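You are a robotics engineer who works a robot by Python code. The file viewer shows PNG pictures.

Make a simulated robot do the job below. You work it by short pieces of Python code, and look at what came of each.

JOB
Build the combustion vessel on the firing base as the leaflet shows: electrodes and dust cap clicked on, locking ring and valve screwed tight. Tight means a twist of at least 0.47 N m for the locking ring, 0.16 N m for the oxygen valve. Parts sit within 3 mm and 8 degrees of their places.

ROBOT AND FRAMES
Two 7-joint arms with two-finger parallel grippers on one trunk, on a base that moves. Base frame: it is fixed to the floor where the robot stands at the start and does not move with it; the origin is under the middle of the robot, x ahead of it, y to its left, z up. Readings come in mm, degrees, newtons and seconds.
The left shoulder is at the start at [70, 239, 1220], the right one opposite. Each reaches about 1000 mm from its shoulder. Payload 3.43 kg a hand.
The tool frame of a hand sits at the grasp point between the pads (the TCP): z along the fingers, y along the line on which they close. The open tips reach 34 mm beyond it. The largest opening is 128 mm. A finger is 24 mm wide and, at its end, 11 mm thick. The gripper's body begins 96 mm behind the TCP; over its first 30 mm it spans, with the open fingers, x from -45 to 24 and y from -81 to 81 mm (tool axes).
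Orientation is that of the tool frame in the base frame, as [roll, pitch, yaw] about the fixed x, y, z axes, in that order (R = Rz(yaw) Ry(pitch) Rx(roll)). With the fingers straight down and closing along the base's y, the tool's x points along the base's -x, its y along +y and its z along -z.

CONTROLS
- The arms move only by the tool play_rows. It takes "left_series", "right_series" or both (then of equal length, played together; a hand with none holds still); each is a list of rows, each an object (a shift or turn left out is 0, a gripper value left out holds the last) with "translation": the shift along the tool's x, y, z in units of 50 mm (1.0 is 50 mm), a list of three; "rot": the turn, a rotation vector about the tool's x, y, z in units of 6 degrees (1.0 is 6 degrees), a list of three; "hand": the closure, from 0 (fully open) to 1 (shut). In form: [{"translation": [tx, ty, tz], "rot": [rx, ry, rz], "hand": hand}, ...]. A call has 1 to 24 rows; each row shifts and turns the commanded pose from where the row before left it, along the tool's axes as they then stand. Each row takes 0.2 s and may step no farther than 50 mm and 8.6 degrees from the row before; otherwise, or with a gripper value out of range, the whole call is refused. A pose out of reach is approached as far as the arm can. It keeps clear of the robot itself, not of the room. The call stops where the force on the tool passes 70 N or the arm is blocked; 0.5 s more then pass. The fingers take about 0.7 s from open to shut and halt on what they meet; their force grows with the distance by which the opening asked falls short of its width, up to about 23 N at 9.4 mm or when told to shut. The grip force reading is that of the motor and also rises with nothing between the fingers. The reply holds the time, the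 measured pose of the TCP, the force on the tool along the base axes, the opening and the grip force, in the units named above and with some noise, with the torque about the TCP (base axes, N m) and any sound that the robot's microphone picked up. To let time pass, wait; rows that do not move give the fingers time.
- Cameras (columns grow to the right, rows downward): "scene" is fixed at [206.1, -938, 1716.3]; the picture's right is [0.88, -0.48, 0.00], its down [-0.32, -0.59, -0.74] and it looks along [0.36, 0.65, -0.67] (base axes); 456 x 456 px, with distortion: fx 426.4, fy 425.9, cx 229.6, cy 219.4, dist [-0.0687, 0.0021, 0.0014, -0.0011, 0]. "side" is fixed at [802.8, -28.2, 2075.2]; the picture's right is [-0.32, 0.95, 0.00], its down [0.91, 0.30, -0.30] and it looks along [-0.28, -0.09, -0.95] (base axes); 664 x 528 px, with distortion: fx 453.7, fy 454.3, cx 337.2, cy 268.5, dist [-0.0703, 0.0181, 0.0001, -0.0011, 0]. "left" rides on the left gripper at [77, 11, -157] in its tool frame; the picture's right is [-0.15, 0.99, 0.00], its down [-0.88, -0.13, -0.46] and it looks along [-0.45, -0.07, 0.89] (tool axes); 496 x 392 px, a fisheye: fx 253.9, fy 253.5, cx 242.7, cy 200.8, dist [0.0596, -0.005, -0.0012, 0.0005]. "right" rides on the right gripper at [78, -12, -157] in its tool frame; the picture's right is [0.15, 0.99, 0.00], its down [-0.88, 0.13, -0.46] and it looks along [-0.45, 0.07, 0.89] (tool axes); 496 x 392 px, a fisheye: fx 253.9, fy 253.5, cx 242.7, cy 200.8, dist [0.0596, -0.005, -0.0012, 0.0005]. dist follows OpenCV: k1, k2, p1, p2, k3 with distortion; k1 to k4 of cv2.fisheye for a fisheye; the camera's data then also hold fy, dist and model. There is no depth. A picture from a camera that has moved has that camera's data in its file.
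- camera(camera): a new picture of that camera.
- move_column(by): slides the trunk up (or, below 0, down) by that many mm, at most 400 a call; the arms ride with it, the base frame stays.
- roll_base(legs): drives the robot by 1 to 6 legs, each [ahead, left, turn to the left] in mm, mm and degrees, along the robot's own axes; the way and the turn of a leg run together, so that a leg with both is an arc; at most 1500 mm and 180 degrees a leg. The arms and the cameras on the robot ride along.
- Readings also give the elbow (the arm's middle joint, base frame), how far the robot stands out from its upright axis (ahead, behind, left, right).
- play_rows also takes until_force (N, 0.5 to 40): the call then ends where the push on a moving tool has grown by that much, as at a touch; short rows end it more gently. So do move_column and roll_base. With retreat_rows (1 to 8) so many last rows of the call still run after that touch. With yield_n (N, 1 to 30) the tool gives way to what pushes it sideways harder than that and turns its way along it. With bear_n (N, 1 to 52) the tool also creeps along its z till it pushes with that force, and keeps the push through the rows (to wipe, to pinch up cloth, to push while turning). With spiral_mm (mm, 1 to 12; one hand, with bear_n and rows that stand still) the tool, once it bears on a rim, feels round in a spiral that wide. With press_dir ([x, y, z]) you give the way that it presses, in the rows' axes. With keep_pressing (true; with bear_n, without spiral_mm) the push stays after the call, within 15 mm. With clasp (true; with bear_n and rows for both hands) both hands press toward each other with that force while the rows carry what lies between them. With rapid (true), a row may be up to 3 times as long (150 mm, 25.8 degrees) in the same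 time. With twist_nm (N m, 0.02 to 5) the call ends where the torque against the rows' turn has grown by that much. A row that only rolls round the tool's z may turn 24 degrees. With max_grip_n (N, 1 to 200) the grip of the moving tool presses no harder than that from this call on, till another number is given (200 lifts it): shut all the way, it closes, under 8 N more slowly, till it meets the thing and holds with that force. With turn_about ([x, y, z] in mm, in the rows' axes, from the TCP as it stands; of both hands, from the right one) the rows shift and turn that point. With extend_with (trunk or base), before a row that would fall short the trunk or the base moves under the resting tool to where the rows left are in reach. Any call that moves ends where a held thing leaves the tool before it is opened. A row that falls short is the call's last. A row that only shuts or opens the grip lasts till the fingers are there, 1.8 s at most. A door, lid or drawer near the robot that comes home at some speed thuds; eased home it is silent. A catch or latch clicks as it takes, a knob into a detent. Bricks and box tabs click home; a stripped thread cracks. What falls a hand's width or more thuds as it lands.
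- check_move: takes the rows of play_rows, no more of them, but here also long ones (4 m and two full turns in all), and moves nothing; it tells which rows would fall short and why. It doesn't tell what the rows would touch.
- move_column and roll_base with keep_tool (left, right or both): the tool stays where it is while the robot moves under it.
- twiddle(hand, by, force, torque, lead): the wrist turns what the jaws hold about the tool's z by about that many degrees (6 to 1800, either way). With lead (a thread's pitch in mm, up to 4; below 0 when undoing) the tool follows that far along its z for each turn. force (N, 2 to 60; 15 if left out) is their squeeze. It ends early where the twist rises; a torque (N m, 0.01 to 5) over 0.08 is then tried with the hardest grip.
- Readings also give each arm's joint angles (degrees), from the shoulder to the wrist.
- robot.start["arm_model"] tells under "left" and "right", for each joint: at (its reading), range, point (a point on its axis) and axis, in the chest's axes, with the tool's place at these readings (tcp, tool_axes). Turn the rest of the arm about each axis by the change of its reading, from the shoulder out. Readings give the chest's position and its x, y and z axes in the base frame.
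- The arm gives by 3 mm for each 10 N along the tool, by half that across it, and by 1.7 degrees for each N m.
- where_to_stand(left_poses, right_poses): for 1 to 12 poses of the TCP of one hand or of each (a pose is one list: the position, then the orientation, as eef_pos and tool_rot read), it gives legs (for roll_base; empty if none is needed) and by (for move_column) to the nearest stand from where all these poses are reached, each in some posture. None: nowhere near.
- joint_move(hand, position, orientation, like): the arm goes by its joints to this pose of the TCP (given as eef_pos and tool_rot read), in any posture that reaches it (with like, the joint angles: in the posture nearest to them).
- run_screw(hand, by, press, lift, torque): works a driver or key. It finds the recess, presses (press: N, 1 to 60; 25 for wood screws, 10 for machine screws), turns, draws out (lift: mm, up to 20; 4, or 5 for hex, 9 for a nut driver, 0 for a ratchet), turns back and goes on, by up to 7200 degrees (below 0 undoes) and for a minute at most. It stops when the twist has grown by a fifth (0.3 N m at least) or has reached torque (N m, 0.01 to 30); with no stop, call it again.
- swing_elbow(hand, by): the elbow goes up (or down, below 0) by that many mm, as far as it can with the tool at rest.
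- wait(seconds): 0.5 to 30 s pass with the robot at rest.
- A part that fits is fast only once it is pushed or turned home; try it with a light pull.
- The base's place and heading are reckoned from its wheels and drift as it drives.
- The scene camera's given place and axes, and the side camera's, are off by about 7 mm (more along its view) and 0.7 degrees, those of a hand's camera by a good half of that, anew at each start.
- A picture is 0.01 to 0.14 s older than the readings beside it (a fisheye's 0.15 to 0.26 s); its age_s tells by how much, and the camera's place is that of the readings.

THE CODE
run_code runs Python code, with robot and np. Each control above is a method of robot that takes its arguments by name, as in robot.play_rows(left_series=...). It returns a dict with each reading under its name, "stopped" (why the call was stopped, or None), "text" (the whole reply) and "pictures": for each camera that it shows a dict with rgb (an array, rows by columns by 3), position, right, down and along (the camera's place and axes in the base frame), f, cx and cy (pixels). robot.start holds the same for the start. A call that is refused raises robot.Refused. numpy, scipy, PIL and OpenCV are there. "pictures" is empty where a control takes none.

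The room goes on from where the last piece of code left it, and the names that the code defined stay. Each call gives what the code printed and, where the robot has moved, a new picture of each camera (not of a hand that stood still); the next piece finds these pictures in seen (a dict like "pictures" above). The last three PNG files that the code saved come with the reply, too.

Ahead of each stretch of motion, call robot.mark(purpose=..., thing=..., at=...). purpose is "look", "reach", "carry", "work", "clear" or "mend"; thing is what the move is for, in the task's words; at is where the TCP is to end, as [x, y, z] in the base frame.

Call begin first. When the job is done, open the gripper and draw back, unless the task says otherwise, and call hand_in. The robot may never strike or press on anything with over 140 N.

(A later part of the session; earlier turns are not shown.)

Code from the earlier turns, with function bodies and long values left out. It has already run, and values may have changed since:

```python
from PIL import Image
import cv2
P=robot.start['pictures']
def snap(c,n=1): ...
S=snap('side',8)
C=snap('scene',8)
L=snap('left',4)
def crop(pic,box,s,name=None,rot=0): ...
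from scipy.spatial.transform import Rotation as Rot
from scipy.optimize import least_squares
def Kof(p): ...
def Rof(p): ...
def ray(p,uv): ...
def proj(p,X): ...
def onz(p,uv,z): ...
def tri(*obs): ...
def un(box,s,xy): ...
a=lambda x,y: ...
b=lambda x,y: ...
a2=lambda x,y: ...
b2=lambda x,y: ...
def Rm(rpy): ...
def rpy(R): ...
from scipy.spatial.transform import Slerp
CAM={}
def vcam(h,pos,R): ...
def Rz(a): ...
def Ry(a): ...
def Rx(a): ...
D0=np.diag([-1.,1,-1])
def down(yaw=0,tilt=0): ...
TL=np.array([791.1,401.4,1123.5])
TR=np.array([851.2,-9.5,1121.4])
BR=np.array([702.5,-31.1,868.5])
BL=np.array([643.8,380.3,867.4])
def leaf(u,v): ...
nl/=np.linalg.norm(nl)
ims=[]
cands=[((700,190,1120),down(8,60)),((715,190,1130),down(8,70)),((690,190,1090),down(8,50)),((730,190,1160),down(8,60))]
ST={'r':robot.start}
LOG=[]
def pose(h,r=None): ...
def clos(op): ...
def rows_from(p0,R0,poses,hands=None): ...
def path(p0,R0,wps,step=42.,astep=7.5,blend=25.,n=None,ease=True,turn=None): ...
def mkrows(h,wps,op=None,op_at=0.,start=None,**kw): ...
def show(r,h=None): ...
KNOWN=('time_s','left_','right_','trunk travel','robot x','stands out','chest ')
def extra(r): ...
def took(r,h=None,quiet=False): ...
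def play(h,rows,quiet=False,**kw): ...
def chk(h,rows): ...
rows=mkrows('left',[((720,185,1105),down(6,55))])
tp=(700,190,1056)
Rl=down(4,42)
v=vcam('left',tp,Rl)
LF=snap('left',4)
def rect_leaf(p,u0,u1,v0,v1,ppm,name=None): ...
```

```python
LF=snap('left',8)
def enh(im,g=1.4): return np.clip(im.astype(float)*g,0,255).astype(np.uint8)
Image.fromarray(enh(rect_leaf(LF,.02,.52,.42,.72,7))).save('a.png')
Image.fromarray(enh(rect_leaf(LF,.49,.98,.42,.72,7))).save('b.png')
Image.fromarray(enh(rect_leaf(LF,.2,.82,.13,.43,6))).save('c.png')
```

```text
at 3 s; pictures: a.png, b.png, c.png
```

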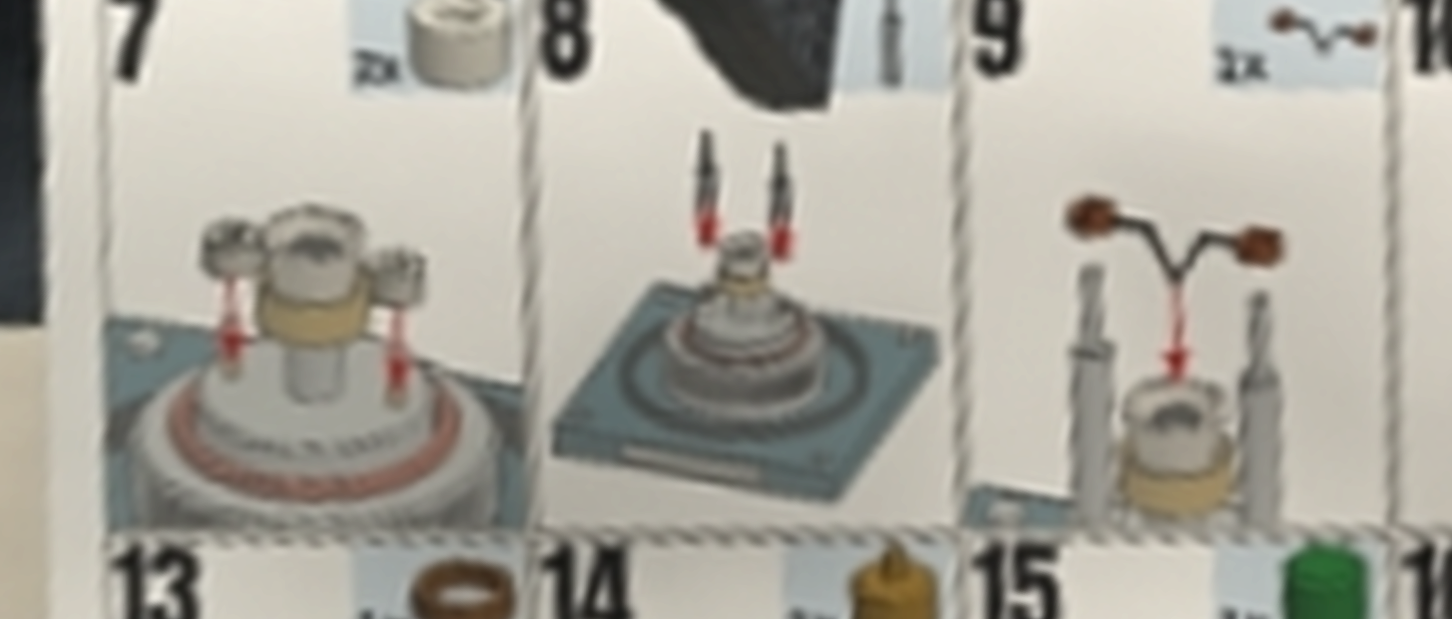

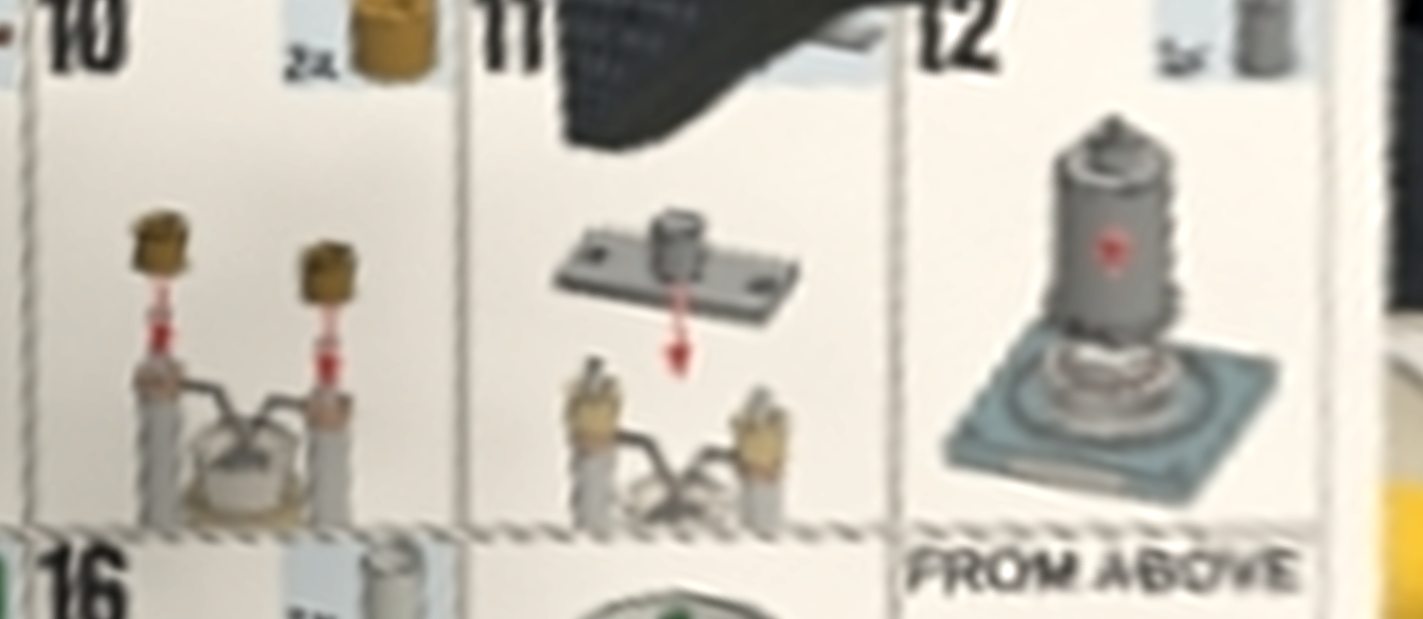

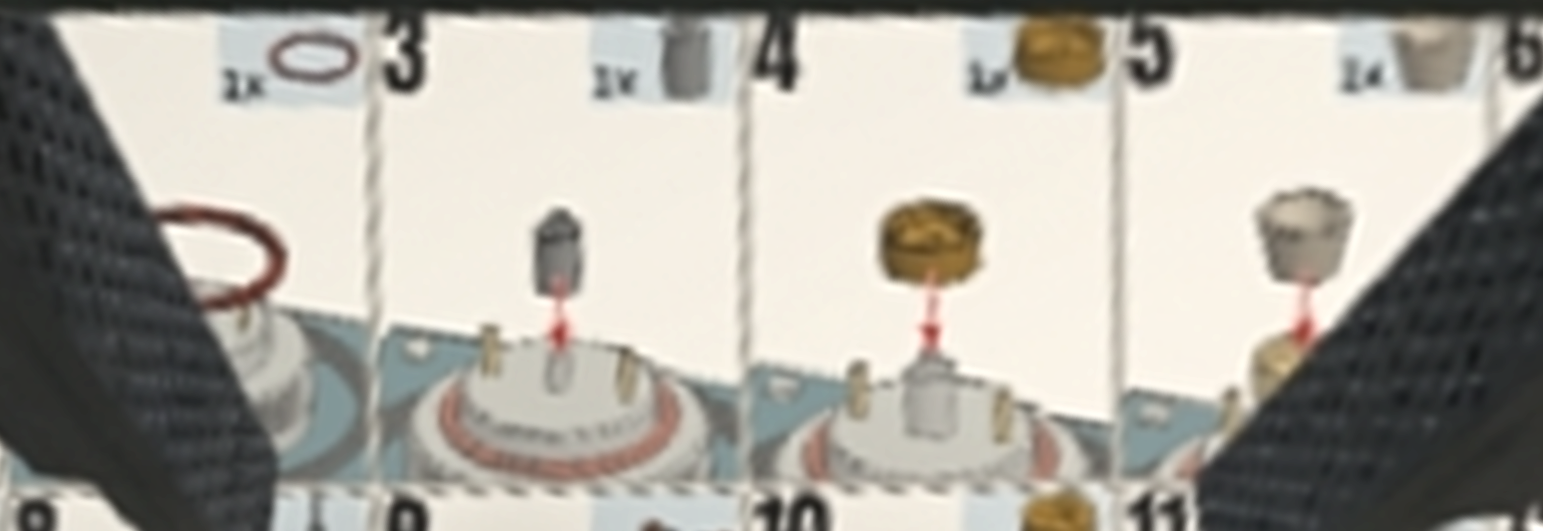

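```python
def frame(z,x):
    z=np.array(z,float); z/=np.linalg.norm(z); x=np.array(x,float); x-=z*(x@z); x/=np.linalg.norm(x); return np.c_[x,np.cross(z,x),z]
def az(a,el=0): a,el=np.radians([a,el]); return np.array([np.cos(a)*np.cos(el),np.sin(a)*np.cos(el),np.sin(el)])
T0=np.array([545,-385,950.])
Robs=frame(az(-68,-14),az(22))
camp=T0+245*az(122,12)
pobs=camp-Robs@CAM['left']['t']; print('cam',camp,'tcp',pobs,'tip',pobs+34*Robs[:,2],'wrist',pobs-236*Robs[:,2])
v=vcam('left',pobs,Robs); print(proj(v,[T0,T0+[0,0,130],T0-[0,0,70],(650,-600,900)]))
sh=np.array([15,-300,0.])
p0,R0=pose('left')
print('angle',np.degrees(Rot.from_matrix(R0.T@Robs).magnitude()),Rot.from_matrix(R0.T@Robs).as_rotvec(degrees=True))
pre=pobs-sh+[40,-20,110]
def longrows(p0,R0,wps): return rows_from(p0,R0,[(np.array(a,float),b) for a,b in wps])
Rmid=Slerp([0,1],Rot.from_matrix([R0,Robs]))(.35).as_matrix()
print(rpy(Rmid),Rmid)
print(robot.check_move(left_series=longrows(p0,R0,[((590,120,1130),Rmid),(pre,Robs),(pobs-sh,Robs)]))['text'])
print(ST['r']['text'])
```

```text
cam [ 418.01 -181.77 1000.94] tcp [ 401.43 -349.93  952.41] tip [ 413.79 -380.52  944.18] wrist [ 315.65 -137.61 1009.5 ]
[[244.42  32.91]
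 [394.48  20.63]
 [174.6   49.2 ]
 [247.35  46.37]]
angle 141.0282684439076 [ 27.92 -78.46 113.81]
[133.05  52.94 110.93] [[-0.22  0.43  0.88]
 [ 0.56  0.79 -0.25]
 [-0.8   0.44 -0.41]]
left hand would fall short: row 2, 3 (row 2: joint 4 at its end (1 is at the shoulder); short by 251.0 mm and 88.0 degrees; another posture of the arm reaches the last pose; with extend_with the robot looks for a place from which the rows are in reach)
time_s: 2.6
left_eef_pos: [698.9, 189.7, 1056.1]
left_tool_rot: [179.8, 41.8, -176.3]
left_wrist_force: [0.0, 0.1, -0.2]
left_torque: [0.04, -0.04, 0.02]
left_opening: 128.0
left_gripper_force: 0.1
left_joint angles: [103.8, 39.6, -106.2, 115.1, -126.3, 73.2, -92.1]
left_elbow: [411.4, 486.9, 1295.4]
right_eef_pos: [335.4, -500.8, 1149.9]
right_tool_rot: [179.9, 0.0, -180.0]
right_wrist_force: [-0.1, -0.3, -0.4]
right_torque: [0.01, 0.03, 0.01]
right_opening: 127.9
right_gripper_force: 0.0
right_joint angles: [40.0, 99.9, -15.1, 127.4, -68.0, 104.8, -144.4]
right_elbow: [51.4, -663.7, 1289.3]
left joints allow a turn about the tool's z of: [100.0, -320.0]
trunk travel left (down, up): [-700.0, 240.0]
robot x, y, heading: [-1.5, -1.1, -0.2]
stands out: [734.0, 299.0, 564.0, 744.0]
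chest position: [3.7, -2.8, 1218.4]
chest axes: [[1.0, 0.0, -0.003], [0.0, 1.0, 0.0012], [0.003, -0.0012, 1.0]]
at 3 s; pictures: scene, side
```

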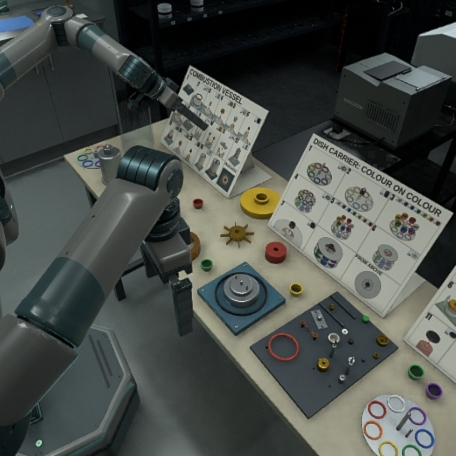

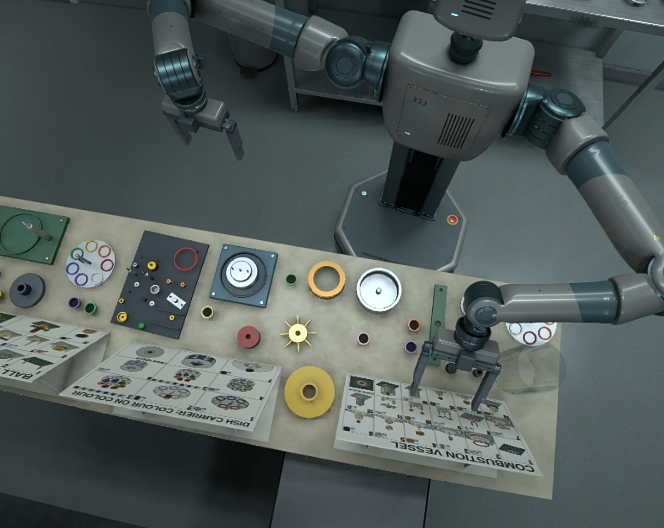

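```python
AM=robot.start['arm_model']
def fk(h,q):
    m=AM[h]; R=np.eye(3); t=np.zeros(3); pts=[]
    for i in range(7):
        a=np.array(m['axis'][i]); a=a/np.linalg.norm(a); p=np.array(m['point'][i])
        pts.append(R@p+t)
        Ri=Rot.from_rotvec(a*np.radians(q[i]-m['at'][i])).as_matrix()
        t=R@(p-Ri@p)+t; R=R@Ri
    return R@np.array(m['tcp'])+t, R@np.array(m['tool_axes']).T, pts
def ik(h,pos,R,q0,chest):
    lo,hi=np.array(AM[h]['range']).T
    def f(q):
        p,Q,_=fk(h,q); return np.r_[p+chest-pos,Rot.from_matrix(Q.T@R).as_rotvec(degrees=True)*4,(q-q0)*.02]
    s=least_squares(f,np.clip(q0,lo+.1,hi-.1),bounds=(lo,hi)); return s.x,np.linalg.norm(s.fun[:6]),fk(h,s.x)[2][3]+chest
print(fk('left',ST['r']['left_joint angles'])[0]+ST['r']['chest position'])
Robs=frame(az(-96,-16),az(174))
camp=T0+250*az(76,15)
pobs=camp-Robs@CAM['left']['t']; print('cam',camp,'tcp',pobs,'tip',pobs+34*Robs[:,2],'wrist',pobs-236*Robs[:,2],'body low',pobs+Robs@[0,81,-96])
v=vcam('left',pobs,Robs); print(proj(v,[T0,T0+[0,0,130],T0-[0,0,70],(650,-600,900)]))
print('angle',np.degrees(Rot.from_matrix(R0.T@Robs).magnitude()))
for nm,uv in {'disc':(309,391),'gear':(298,333),'redcyl':(249,337),'bowl':(379,290)}.items(): print(nm,onz(S,uv,880))
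print('disc hub',tri((S,(309,391)),(C,(260,197))),'red',tri((S,(248,337)),(C,(276,248))),'gear',tri((S,(298,333)),(C,(237,230))))
q=np.array(ST['r']['left_joint angles']); ch=np.array(ST['r']['chest position'])
pre=pobs-sh+[-90,0,150]
for u in np.linspace(0,1,6):
    R=Slerp([0,1],Rot.from_matrix([R0,Robs]))(u).as_matrix(); p=p0+(pre-p0)*u
    q,e,el=ik('left',p,R,q,ch); print(q,e,el,'wrist',p-236*R[:,2],'clear',min((p+R@np.array(c)-TL)@nl for c in [(0,75,34),(0,-75,34),(-45,81,-96),(-45,-81,-96),(0,0,-236)]))
print(ik('left',pobs-sh,Robs,q,ch))
print(robot.check_move(left_series=longrows(p0,R0,[(pre,Robs),(pobs-sh,Robs)]))['text'])
```

```text
[ 696.22  190.1  1059.13]
cam [ 603.42 -150.69 1014.7 ] tcp [ 665.26 -311.95  981.88] tip [ 661.85 -344.46  972.51] wrist [ 688.98  -86.34 1046.93] body low [ 677.24 -197.97  930.48]
[[233.27  44.41]
 [ 90.22  75.14]
 [301.49  39.16]
 [244.24 132.  ]]
angle 87.1878350580419
disc [ 782.8  -110.81  880.  ]
gear [ 651.35 -188.09  880.  ]
redcyl [ 702.72 -307.47  880.  ]
bowl [471.16 -18.92 880.  ]
disc hub (array([ 776.75, -105.69,  894.95]), [3.0, 2.5]) red (array([ 700.71, -304.73,  891.12]), [1.8, 1.7]) gear (array([ 647.85, -185.49,  882.06]), [1.7, 1.6])
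[ 103.6    39.19 -106.34  114.33 -126.04   73.12  -92.46] 0.00015145082365595702 [ 414.01  485.8  1292.8 ] wrist [ 541.98  178.73 1232.03] clear 34.5750211756751
[ 102.66   42.87 -100.33  114.68 -112.45   62.46  -98.55] 0.0037309994665145835 [ 398.83  507.3  1286.8 ] wrist [ 540.84  201.47 1260.98] clear 58.83731590743423
[  99.28   45.29  -94.37  113.37  -97.1    53.21 -107.28] 0.0048804827653235175 [ 390.64  520.87 1268.73] wrist [ 547.86  221.46 1270.59] clear 88.80825486822164
[  92.73   46.01  -87.1   111.26  -80.51   46.94 -118.38] 0.005956873407711886 [ 390.61  524.83 1235.76] wrist [ 559.85  233.14 1261.37] clear 125.08554160386507
[  83.21   44.43  -78.02  108.92  -64.51   44.18 -129.97] 0.005962654852040817 [ 396.96  516.28 1186.76] wrist [ 573.14  231.73 1235.57] clear 154.22897227177438
[  72.38   40.07  -68.5   106.57  -50.94   44.   -140.09] 0.004890173603593338 [ 405.09  491.58 1125.17] wrist [ 583.98  213.66 1196.93] clear 166.0905928997701
(array([  60.8 ,   30.27,  -66.56,   80.67,  -48.11,   54.38, -163.96]), np.float64(0.009073890137723525), array([ 413.14,  428.96, 1042.57]))
every row is in reach
at 3 s; pictures: scene, side
```

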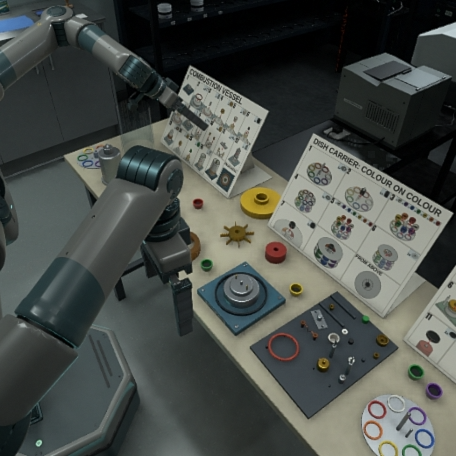

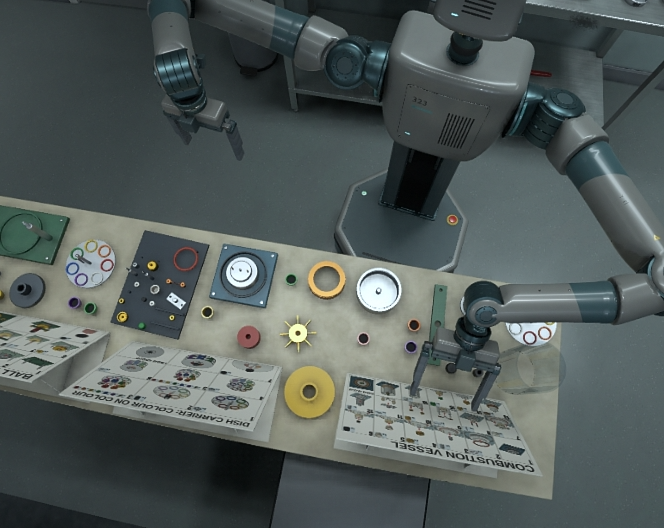

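```python
sh=np.array([15,-330,0.])
Rpre=Slerp([0,1],Rot.from_matrix([R0,Robs]))(.55).as_matrix()
pre=np.array([600,60,1130.])
robot.mark(purpose='clear',thing='combustion vessel leaflet',at=list(pre))
r=play('left',mkrows('left',[(pre,Rpre)],op=10))
print(r['left_elbow'],r['left_joint angles'])
```

```text
left t 5.7 pos [598.3, 60.8, 1130.0] rot [-137.7, 17.3, -174.5] F [0.1, 0.1, 0.2] T [0.01, 0.01, 0.02] op 10.1 g 0.0
  >> left joints allow a turn about the tool's z of: [60.0, -340.0]
[388.9, 521.2, 1274.5] [99.4, 45.5, -89.9, 116.4, -85.7, 48.1, -108.7]
at 6 s; pictures: scene, left, side
```

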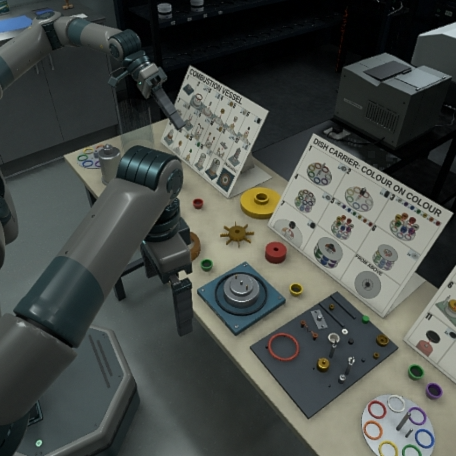

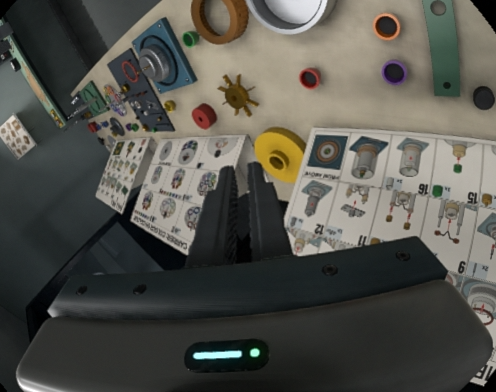

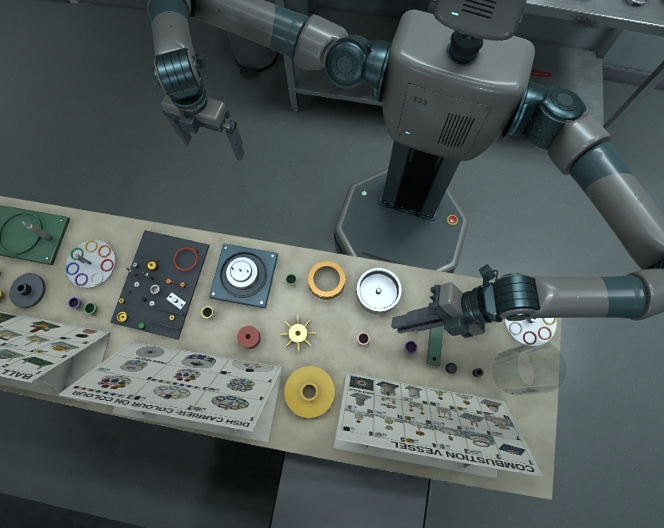

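```python
L1=snap('left',2)
robot.mark(purpose='reach',thing='sealing ring and small parts on the tray',at=[350,-830,1150])
r=took(robot.roll_base(legs=[[15,-330,0]]))
print(r['robot x, y, heading'],r['chest position'],r['left_elbow'],r['right_elbow'])
```

```text
left t 8.4 pos [612.1, -273.0, 1130.7] rot [-137.7, 17.4, -174.6] F [-0.5, -0.2, -0.3] T [0.01, 0.0, -0.01] op 10.1 g 0.0
right t 8.4 pos [348.6, -833.2, 1149.8] rot [179.7, -0.1, 179.9] F [0.3, -0.1, 0.1] T [-0.03, 0.02, 0.03] op 127.9 g 0.1
[14.9, -329.6, -0.2] [17.6, -333.9, 1222.1] [406.6, 190.4, 1271.2] [63.3, -992.2, 1294.0]
at 8 s; pictures: scene, right, left, side
```

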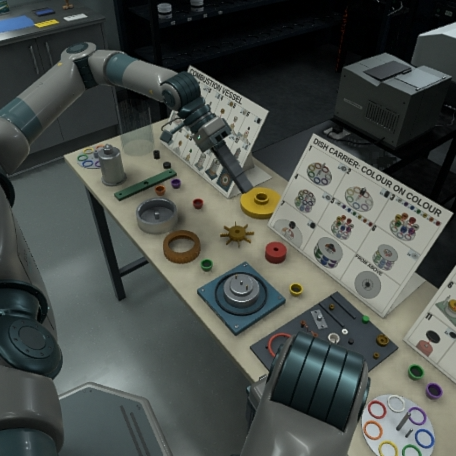

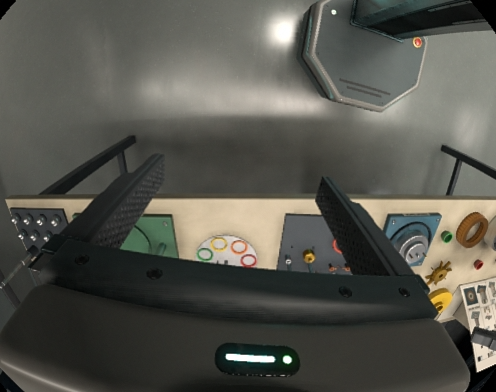

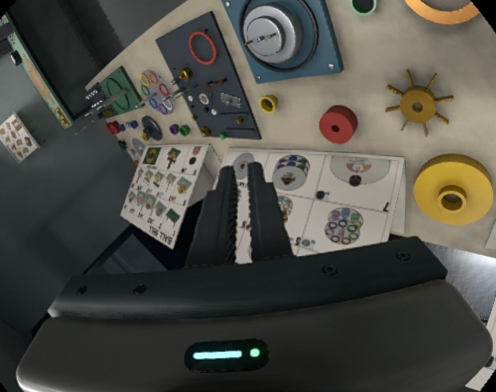

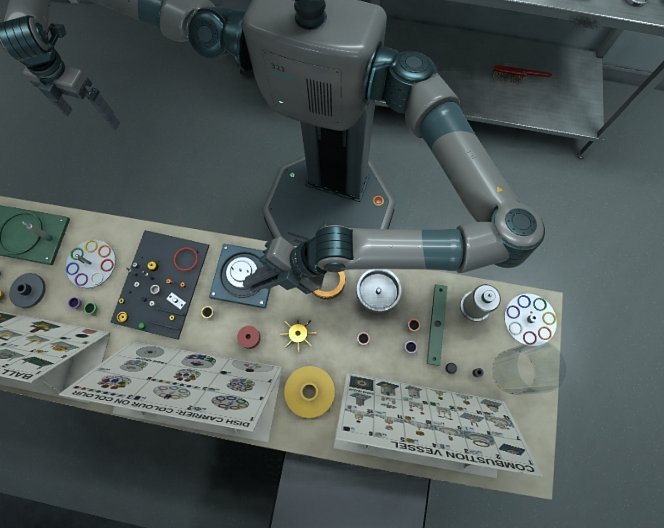

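```python
def play2(wl,wr,opl=None,opr=None,**kw):
    a=mkrows('left',wl,op=opl); b=mkrows('right',wr,op=opr); n=max(len(a),len(b))
    a=mkrows('left',wl,op=opl,n=n); b=mkrows('right',wr,op=opr,n=n)
    return a,b
pobs=np.array([662,-312,995.]); Robs=frame(az(-96,-18),az(174))
pA=np.array([630,-630,1030.])
a,b=play2([(pobs,Robs)],[((520,-740,1110),down(-8)),(pA,down(-15))],opr=100)
print(len(a),len(b),robot.check_move(left_series=a,right_series=b)['text'])
robot.mark(purpose='reach',thing='sealing ring',at=list(pA))
r=took(robot.play_rows(left_series=a,right_series=b))
print(r['left_elbow'],r['left_joint angles'],r['right_joint angles'])
V={}
def view(name,h='right',n=4):
    ps=[robot.camera(camera=h)['pictures'][h] for i in range(n)]
    p=dict(ps[0]); p['f64']=np.mean([x['rgb'] for x in ps],0); p['rgb']=np.clip(p['f64']+.5,0,255).astype(np.uint8)
    for k in ('position','right','down','along'): p[k]=np.mean([x[k] for x in ps],0)
    p['sd']=np.std([x['position'] for x in ps],0); p['hand']=h
    V[name]=p; return p
p=view('A'); print(p['position'],p['sd']); q=view('obs0','left'); print(q['position'],q['sd'])
crop(p,(100,20,400,280),4,'a.png'); crop(q,(100,0,400,260),4,'b.png',90)
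```

```text
11 11 every row is in reach
left t 12.3 pos [665.0, -308.3, 994.5] rot [-108.0, 0.2, 174.1] F [-0.1, 1.8, 0.6] T [0.01, 0.02, -0.01] op 10.1 g 0.1
right t 12.3 pos [627.8, -628.7, 1030.4] rot [-179.7, -0.2, 165.0] F [0.3, 0.2, 0.7] T [0.03, -0.01, 0.01] op 100.2 g 0.0
  >> left joints allow a turn about the tool's z of: [10.0, -360.0] | right joints allow a turn about the tool's z of: [290.0, -50.0]
[420.6, 129.5, 1072.9] [64.2, 35.1, -70.1, 83.8, -45.3, 53.9, -164.2] [-53.1, 142.7, 39.2, 100.1, -63.1, 62.2, -122.2]
[ 551.6 -619.4 1186.9] [0. 0. 0.]
[ 604.4 -150.5 1031. ] [0. 0. 0.]
at 12 s; pictures: scene, right, left, side, a.png, b.png
```

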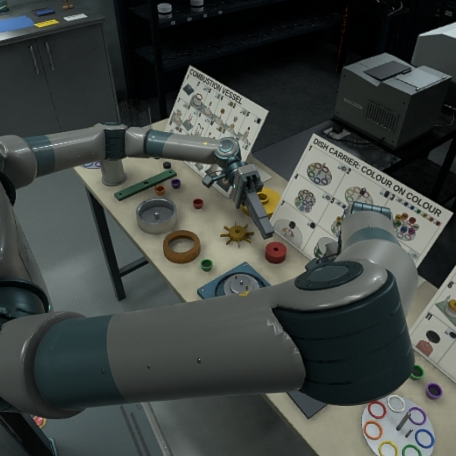

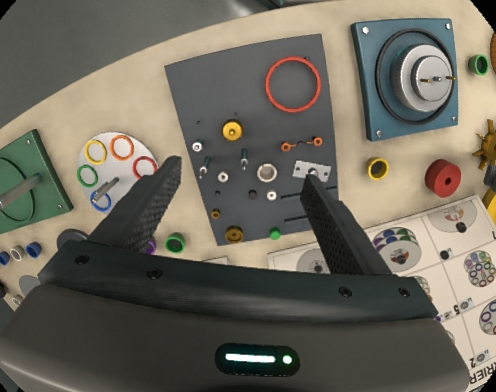

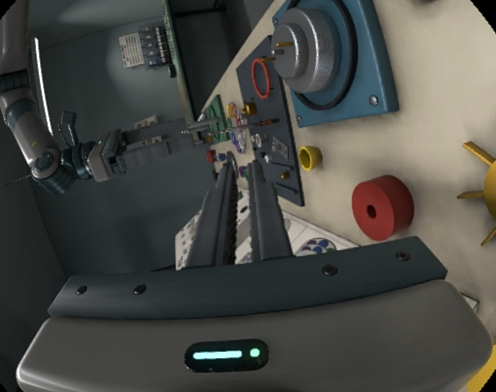

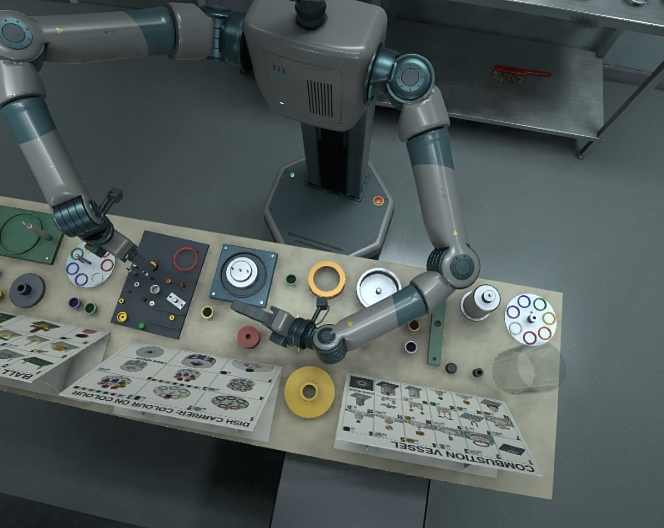

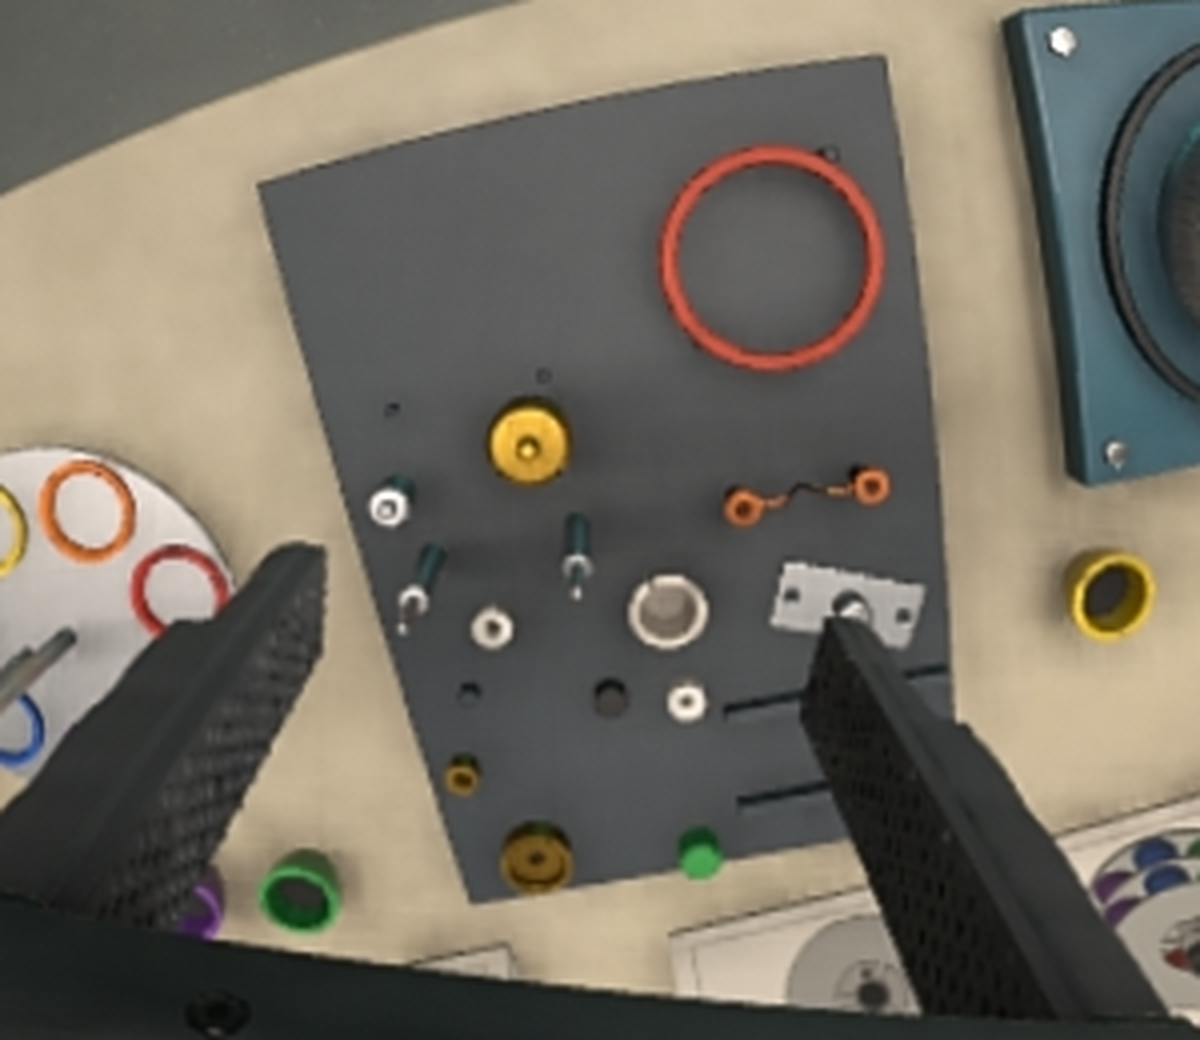

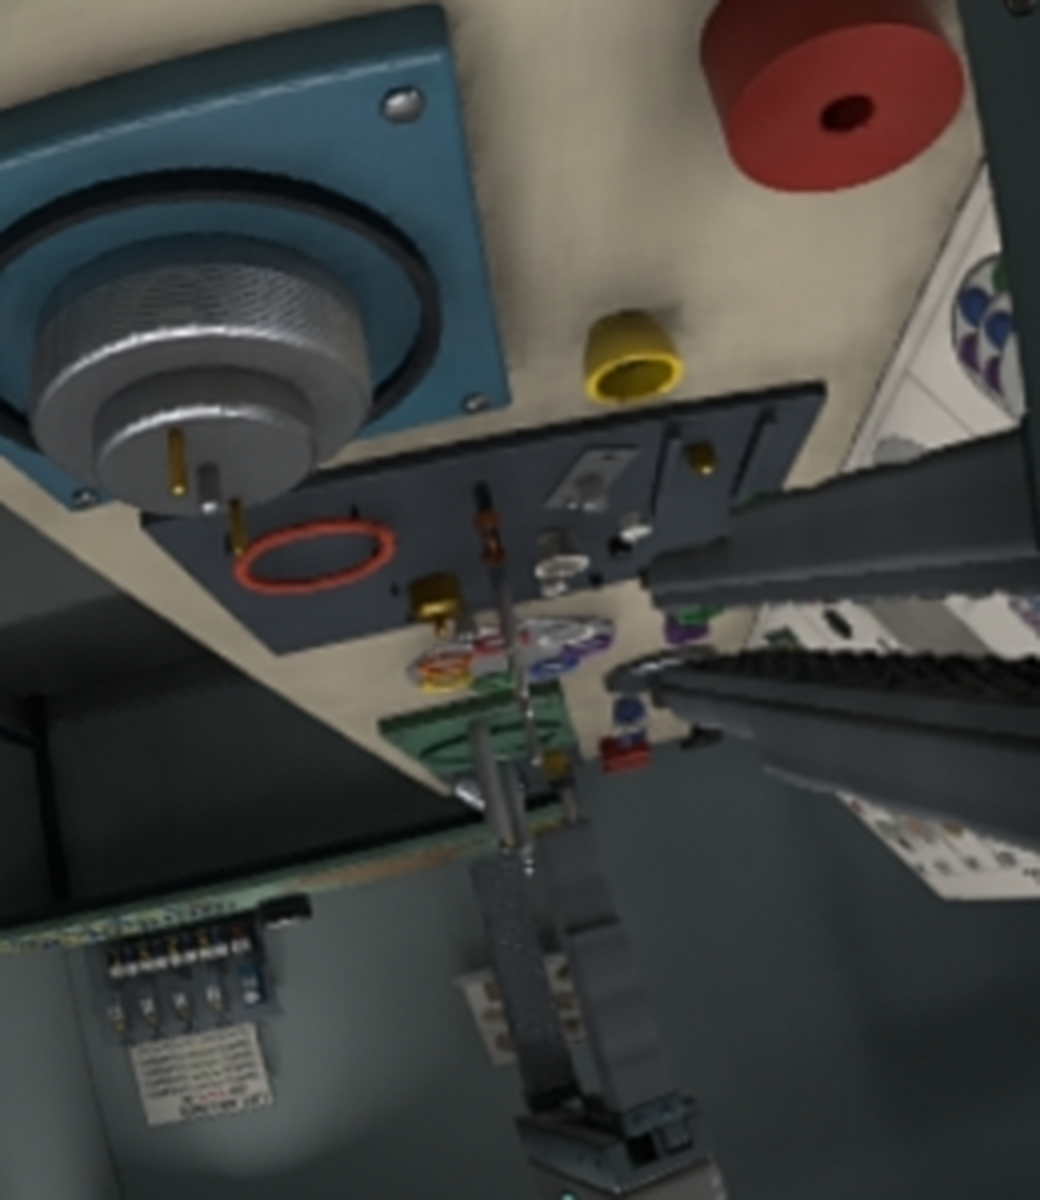

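```python
from PIL import ImageDraw
def vview(p,X,half,px=800,up=(0,0,1),aspect=1.):
    """virtual pinhole picture centred on X, half width 'half' mm at X"""
    X=np.array(X,float); o=p['position']; a=X-o; d=np.linalg.norm(a); a/=d
    rt=np.cross(a,np.array(up,float)); rt/=np.linalg.norm(rt); dn=np.cross(a,rt)
    H=int(px*aspect); f=px/2/half*d
    v={'position':o,'right':rt,'down':dn,'along':a,'f':f,'fy':f,'cx':px/2-.5,'cy':H/2-.5,'dist':np.zeros(5),'model':'radial'}
    U,W=np.meshgrid(np.arange(px),np.arange(H)); D=a+((U-v['cx'])/f)[...,None]*rt+((W-v['cy'])/f)[...,None]*dn
    q=proj(p,o+D.reshape(-1,3)*100).astype(np.float32).reshape(H,px,2)
    v['rgb']=cv2.remap(p['rgb'],q[...,0],q[...,1],cv2.INTER_CUBIC); v['src']=p
    return v
def topv(p,c,z,half,ppm=8,grid=10,gain=1.):
    """plan view on plane z; x up, y left"""
    n=int(2*half*ppm); g=(np.arange(n)+.5)/ppm-half
    Yy,Xx=np.meshgrid(c[1]-g,c[0]-g); q=proj(p,np.c_[Xx.ravel(),Yy.ravel(),np.full(n*n,z)]).astype(np.float32).reshape(n,n,2)
    im=Image.fromarray(enh(cv2.remap(p['rgb'],q[...,0],q[...,1],cv2.INTER_CUBIC),gain)); d=ImageDraw.Draw(im)
    if grid:
        for x in np.arange(np.ceil((c[0]-half)/grid)*grid,c[0]+half,grid):
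            j=(c[0]+half-x)*ppm; d.text((0,j-5),'%d'%x,fill=(0,255,255))
            for y in np.arange(np.ceil((c[1]-half)/grid)*grid,c[1]+half,grid):
                i=(c[1]+half-y)*ppm; d.ellipse((i-1,j-1,i+1,j+1),fill=(0,255,255))
        for y in np.arange(np.ceil((c[1]-half)/grid)*grid,c[1]+half,grid): d.text(((c[1]+half-y)*ppm-12,0),'%d'%y,fill=(0,255,255))
    return im
def save(im,name,g=1.):
    if isinstance(im,dict): im=im['rgb']
    Image.fromarray(enh(np.array(im),g)).save(name)
save(vview(V['obs0'],(545,-385,910),70,1100,aspect=.7),'a.png',1.5)
save(vview(V['obs0'],(640,-580,890),130,1200,aspect=.55),'b.png',1.8)
topv(V['A'],(635,-595),875,150,4,20,1.3).save('c.png')
```

```text
at 12 s; pictures: a.png, b.png, c.png
```

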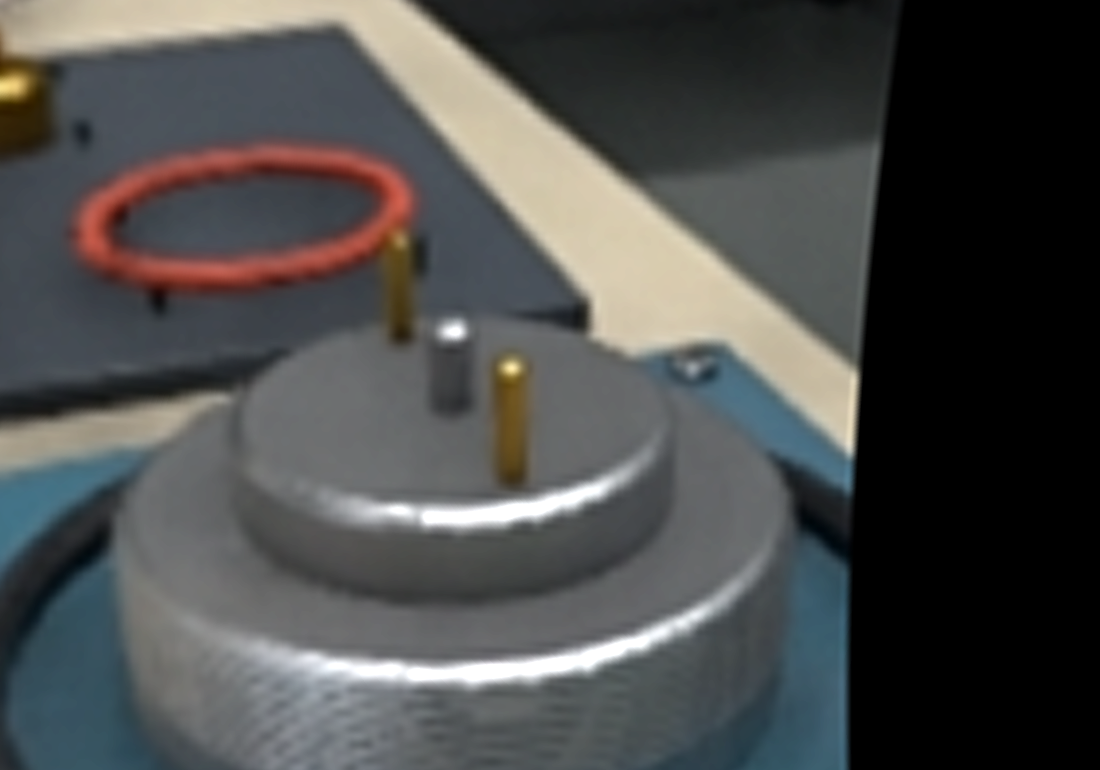

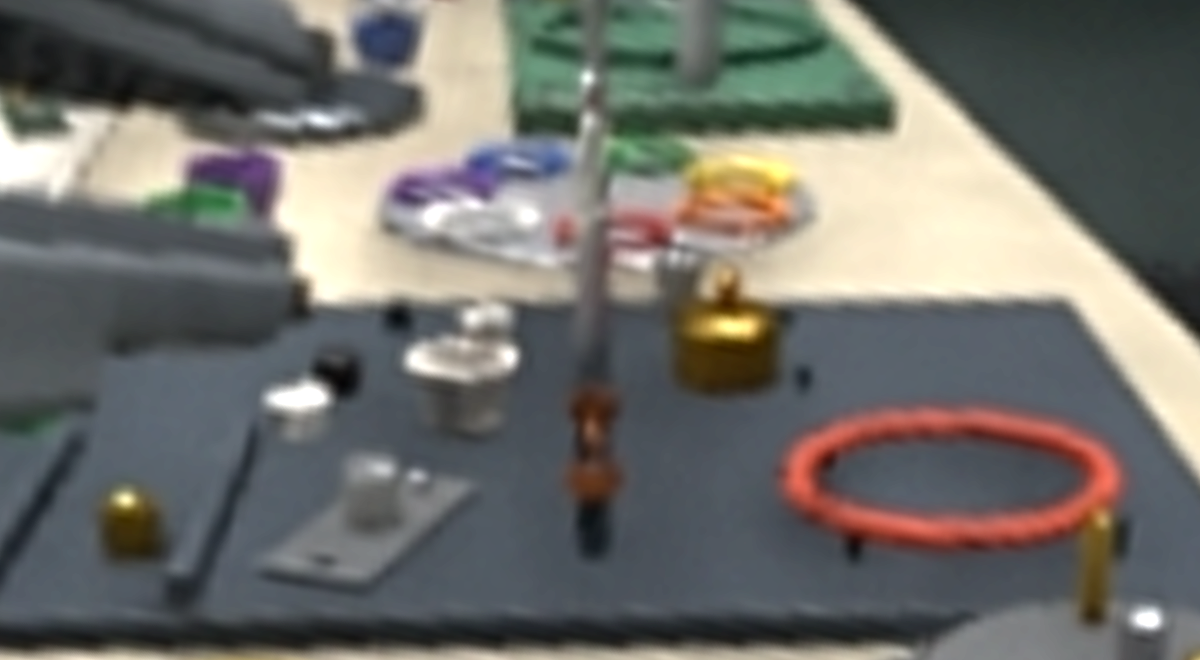

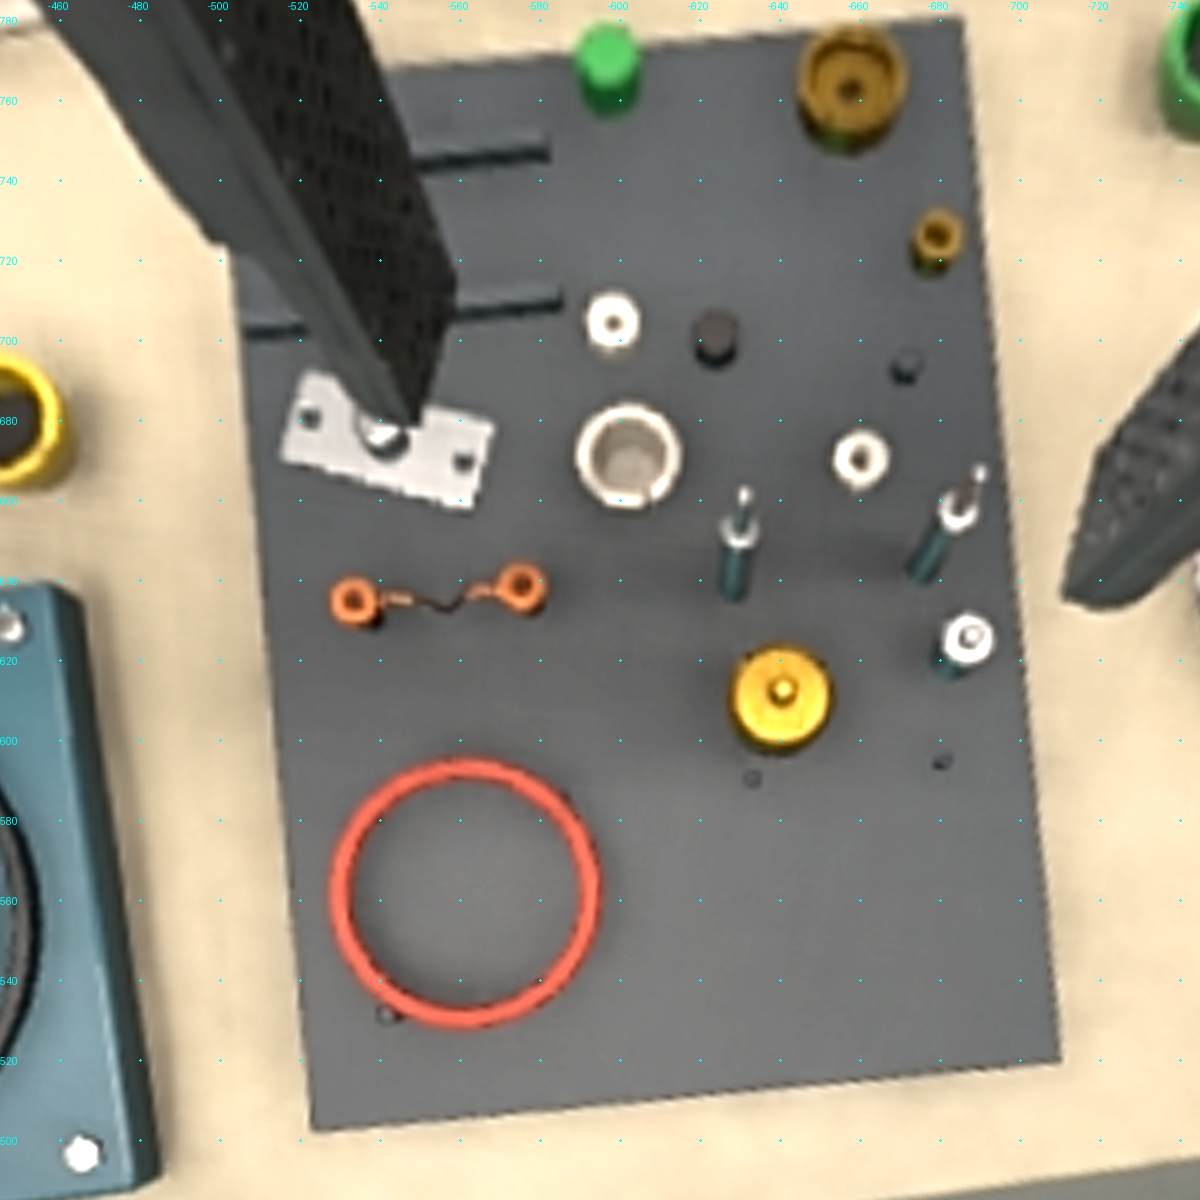

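```python
YW=-82.
pB=np.array([561,-561,965.])
robot.mark(purpose='reach',thing='sealing ring',at=list(pB))
r=play('right',mkrows('right',[((590,-590,1015),down(-58)),(pB,down(YW))],op=86))
p=view('B'); print(r['right_joint angles'])
topv(p,(635,-595),875,150,4,20,1.3).save('a.png')
crop(p,(0,0,496,280),2.6,'b.png')
```

```text
right t 15.0 pos [561.6, -559.3, 965.7] rot [179.9, 0.2, 97.9] F [1.3, 0.6, -0.4] T [0.0, 0.01, -0.01] op 86.0 g 0.0
  >> right joints allow a turn about the tool's z of: [200.0, -140.0]
[-58.1, 145.2, 41.2, 115.1, -75.7, 54.3, -33.5]
at 15 s; pictures: scene, right, side, a.png, b.png
```

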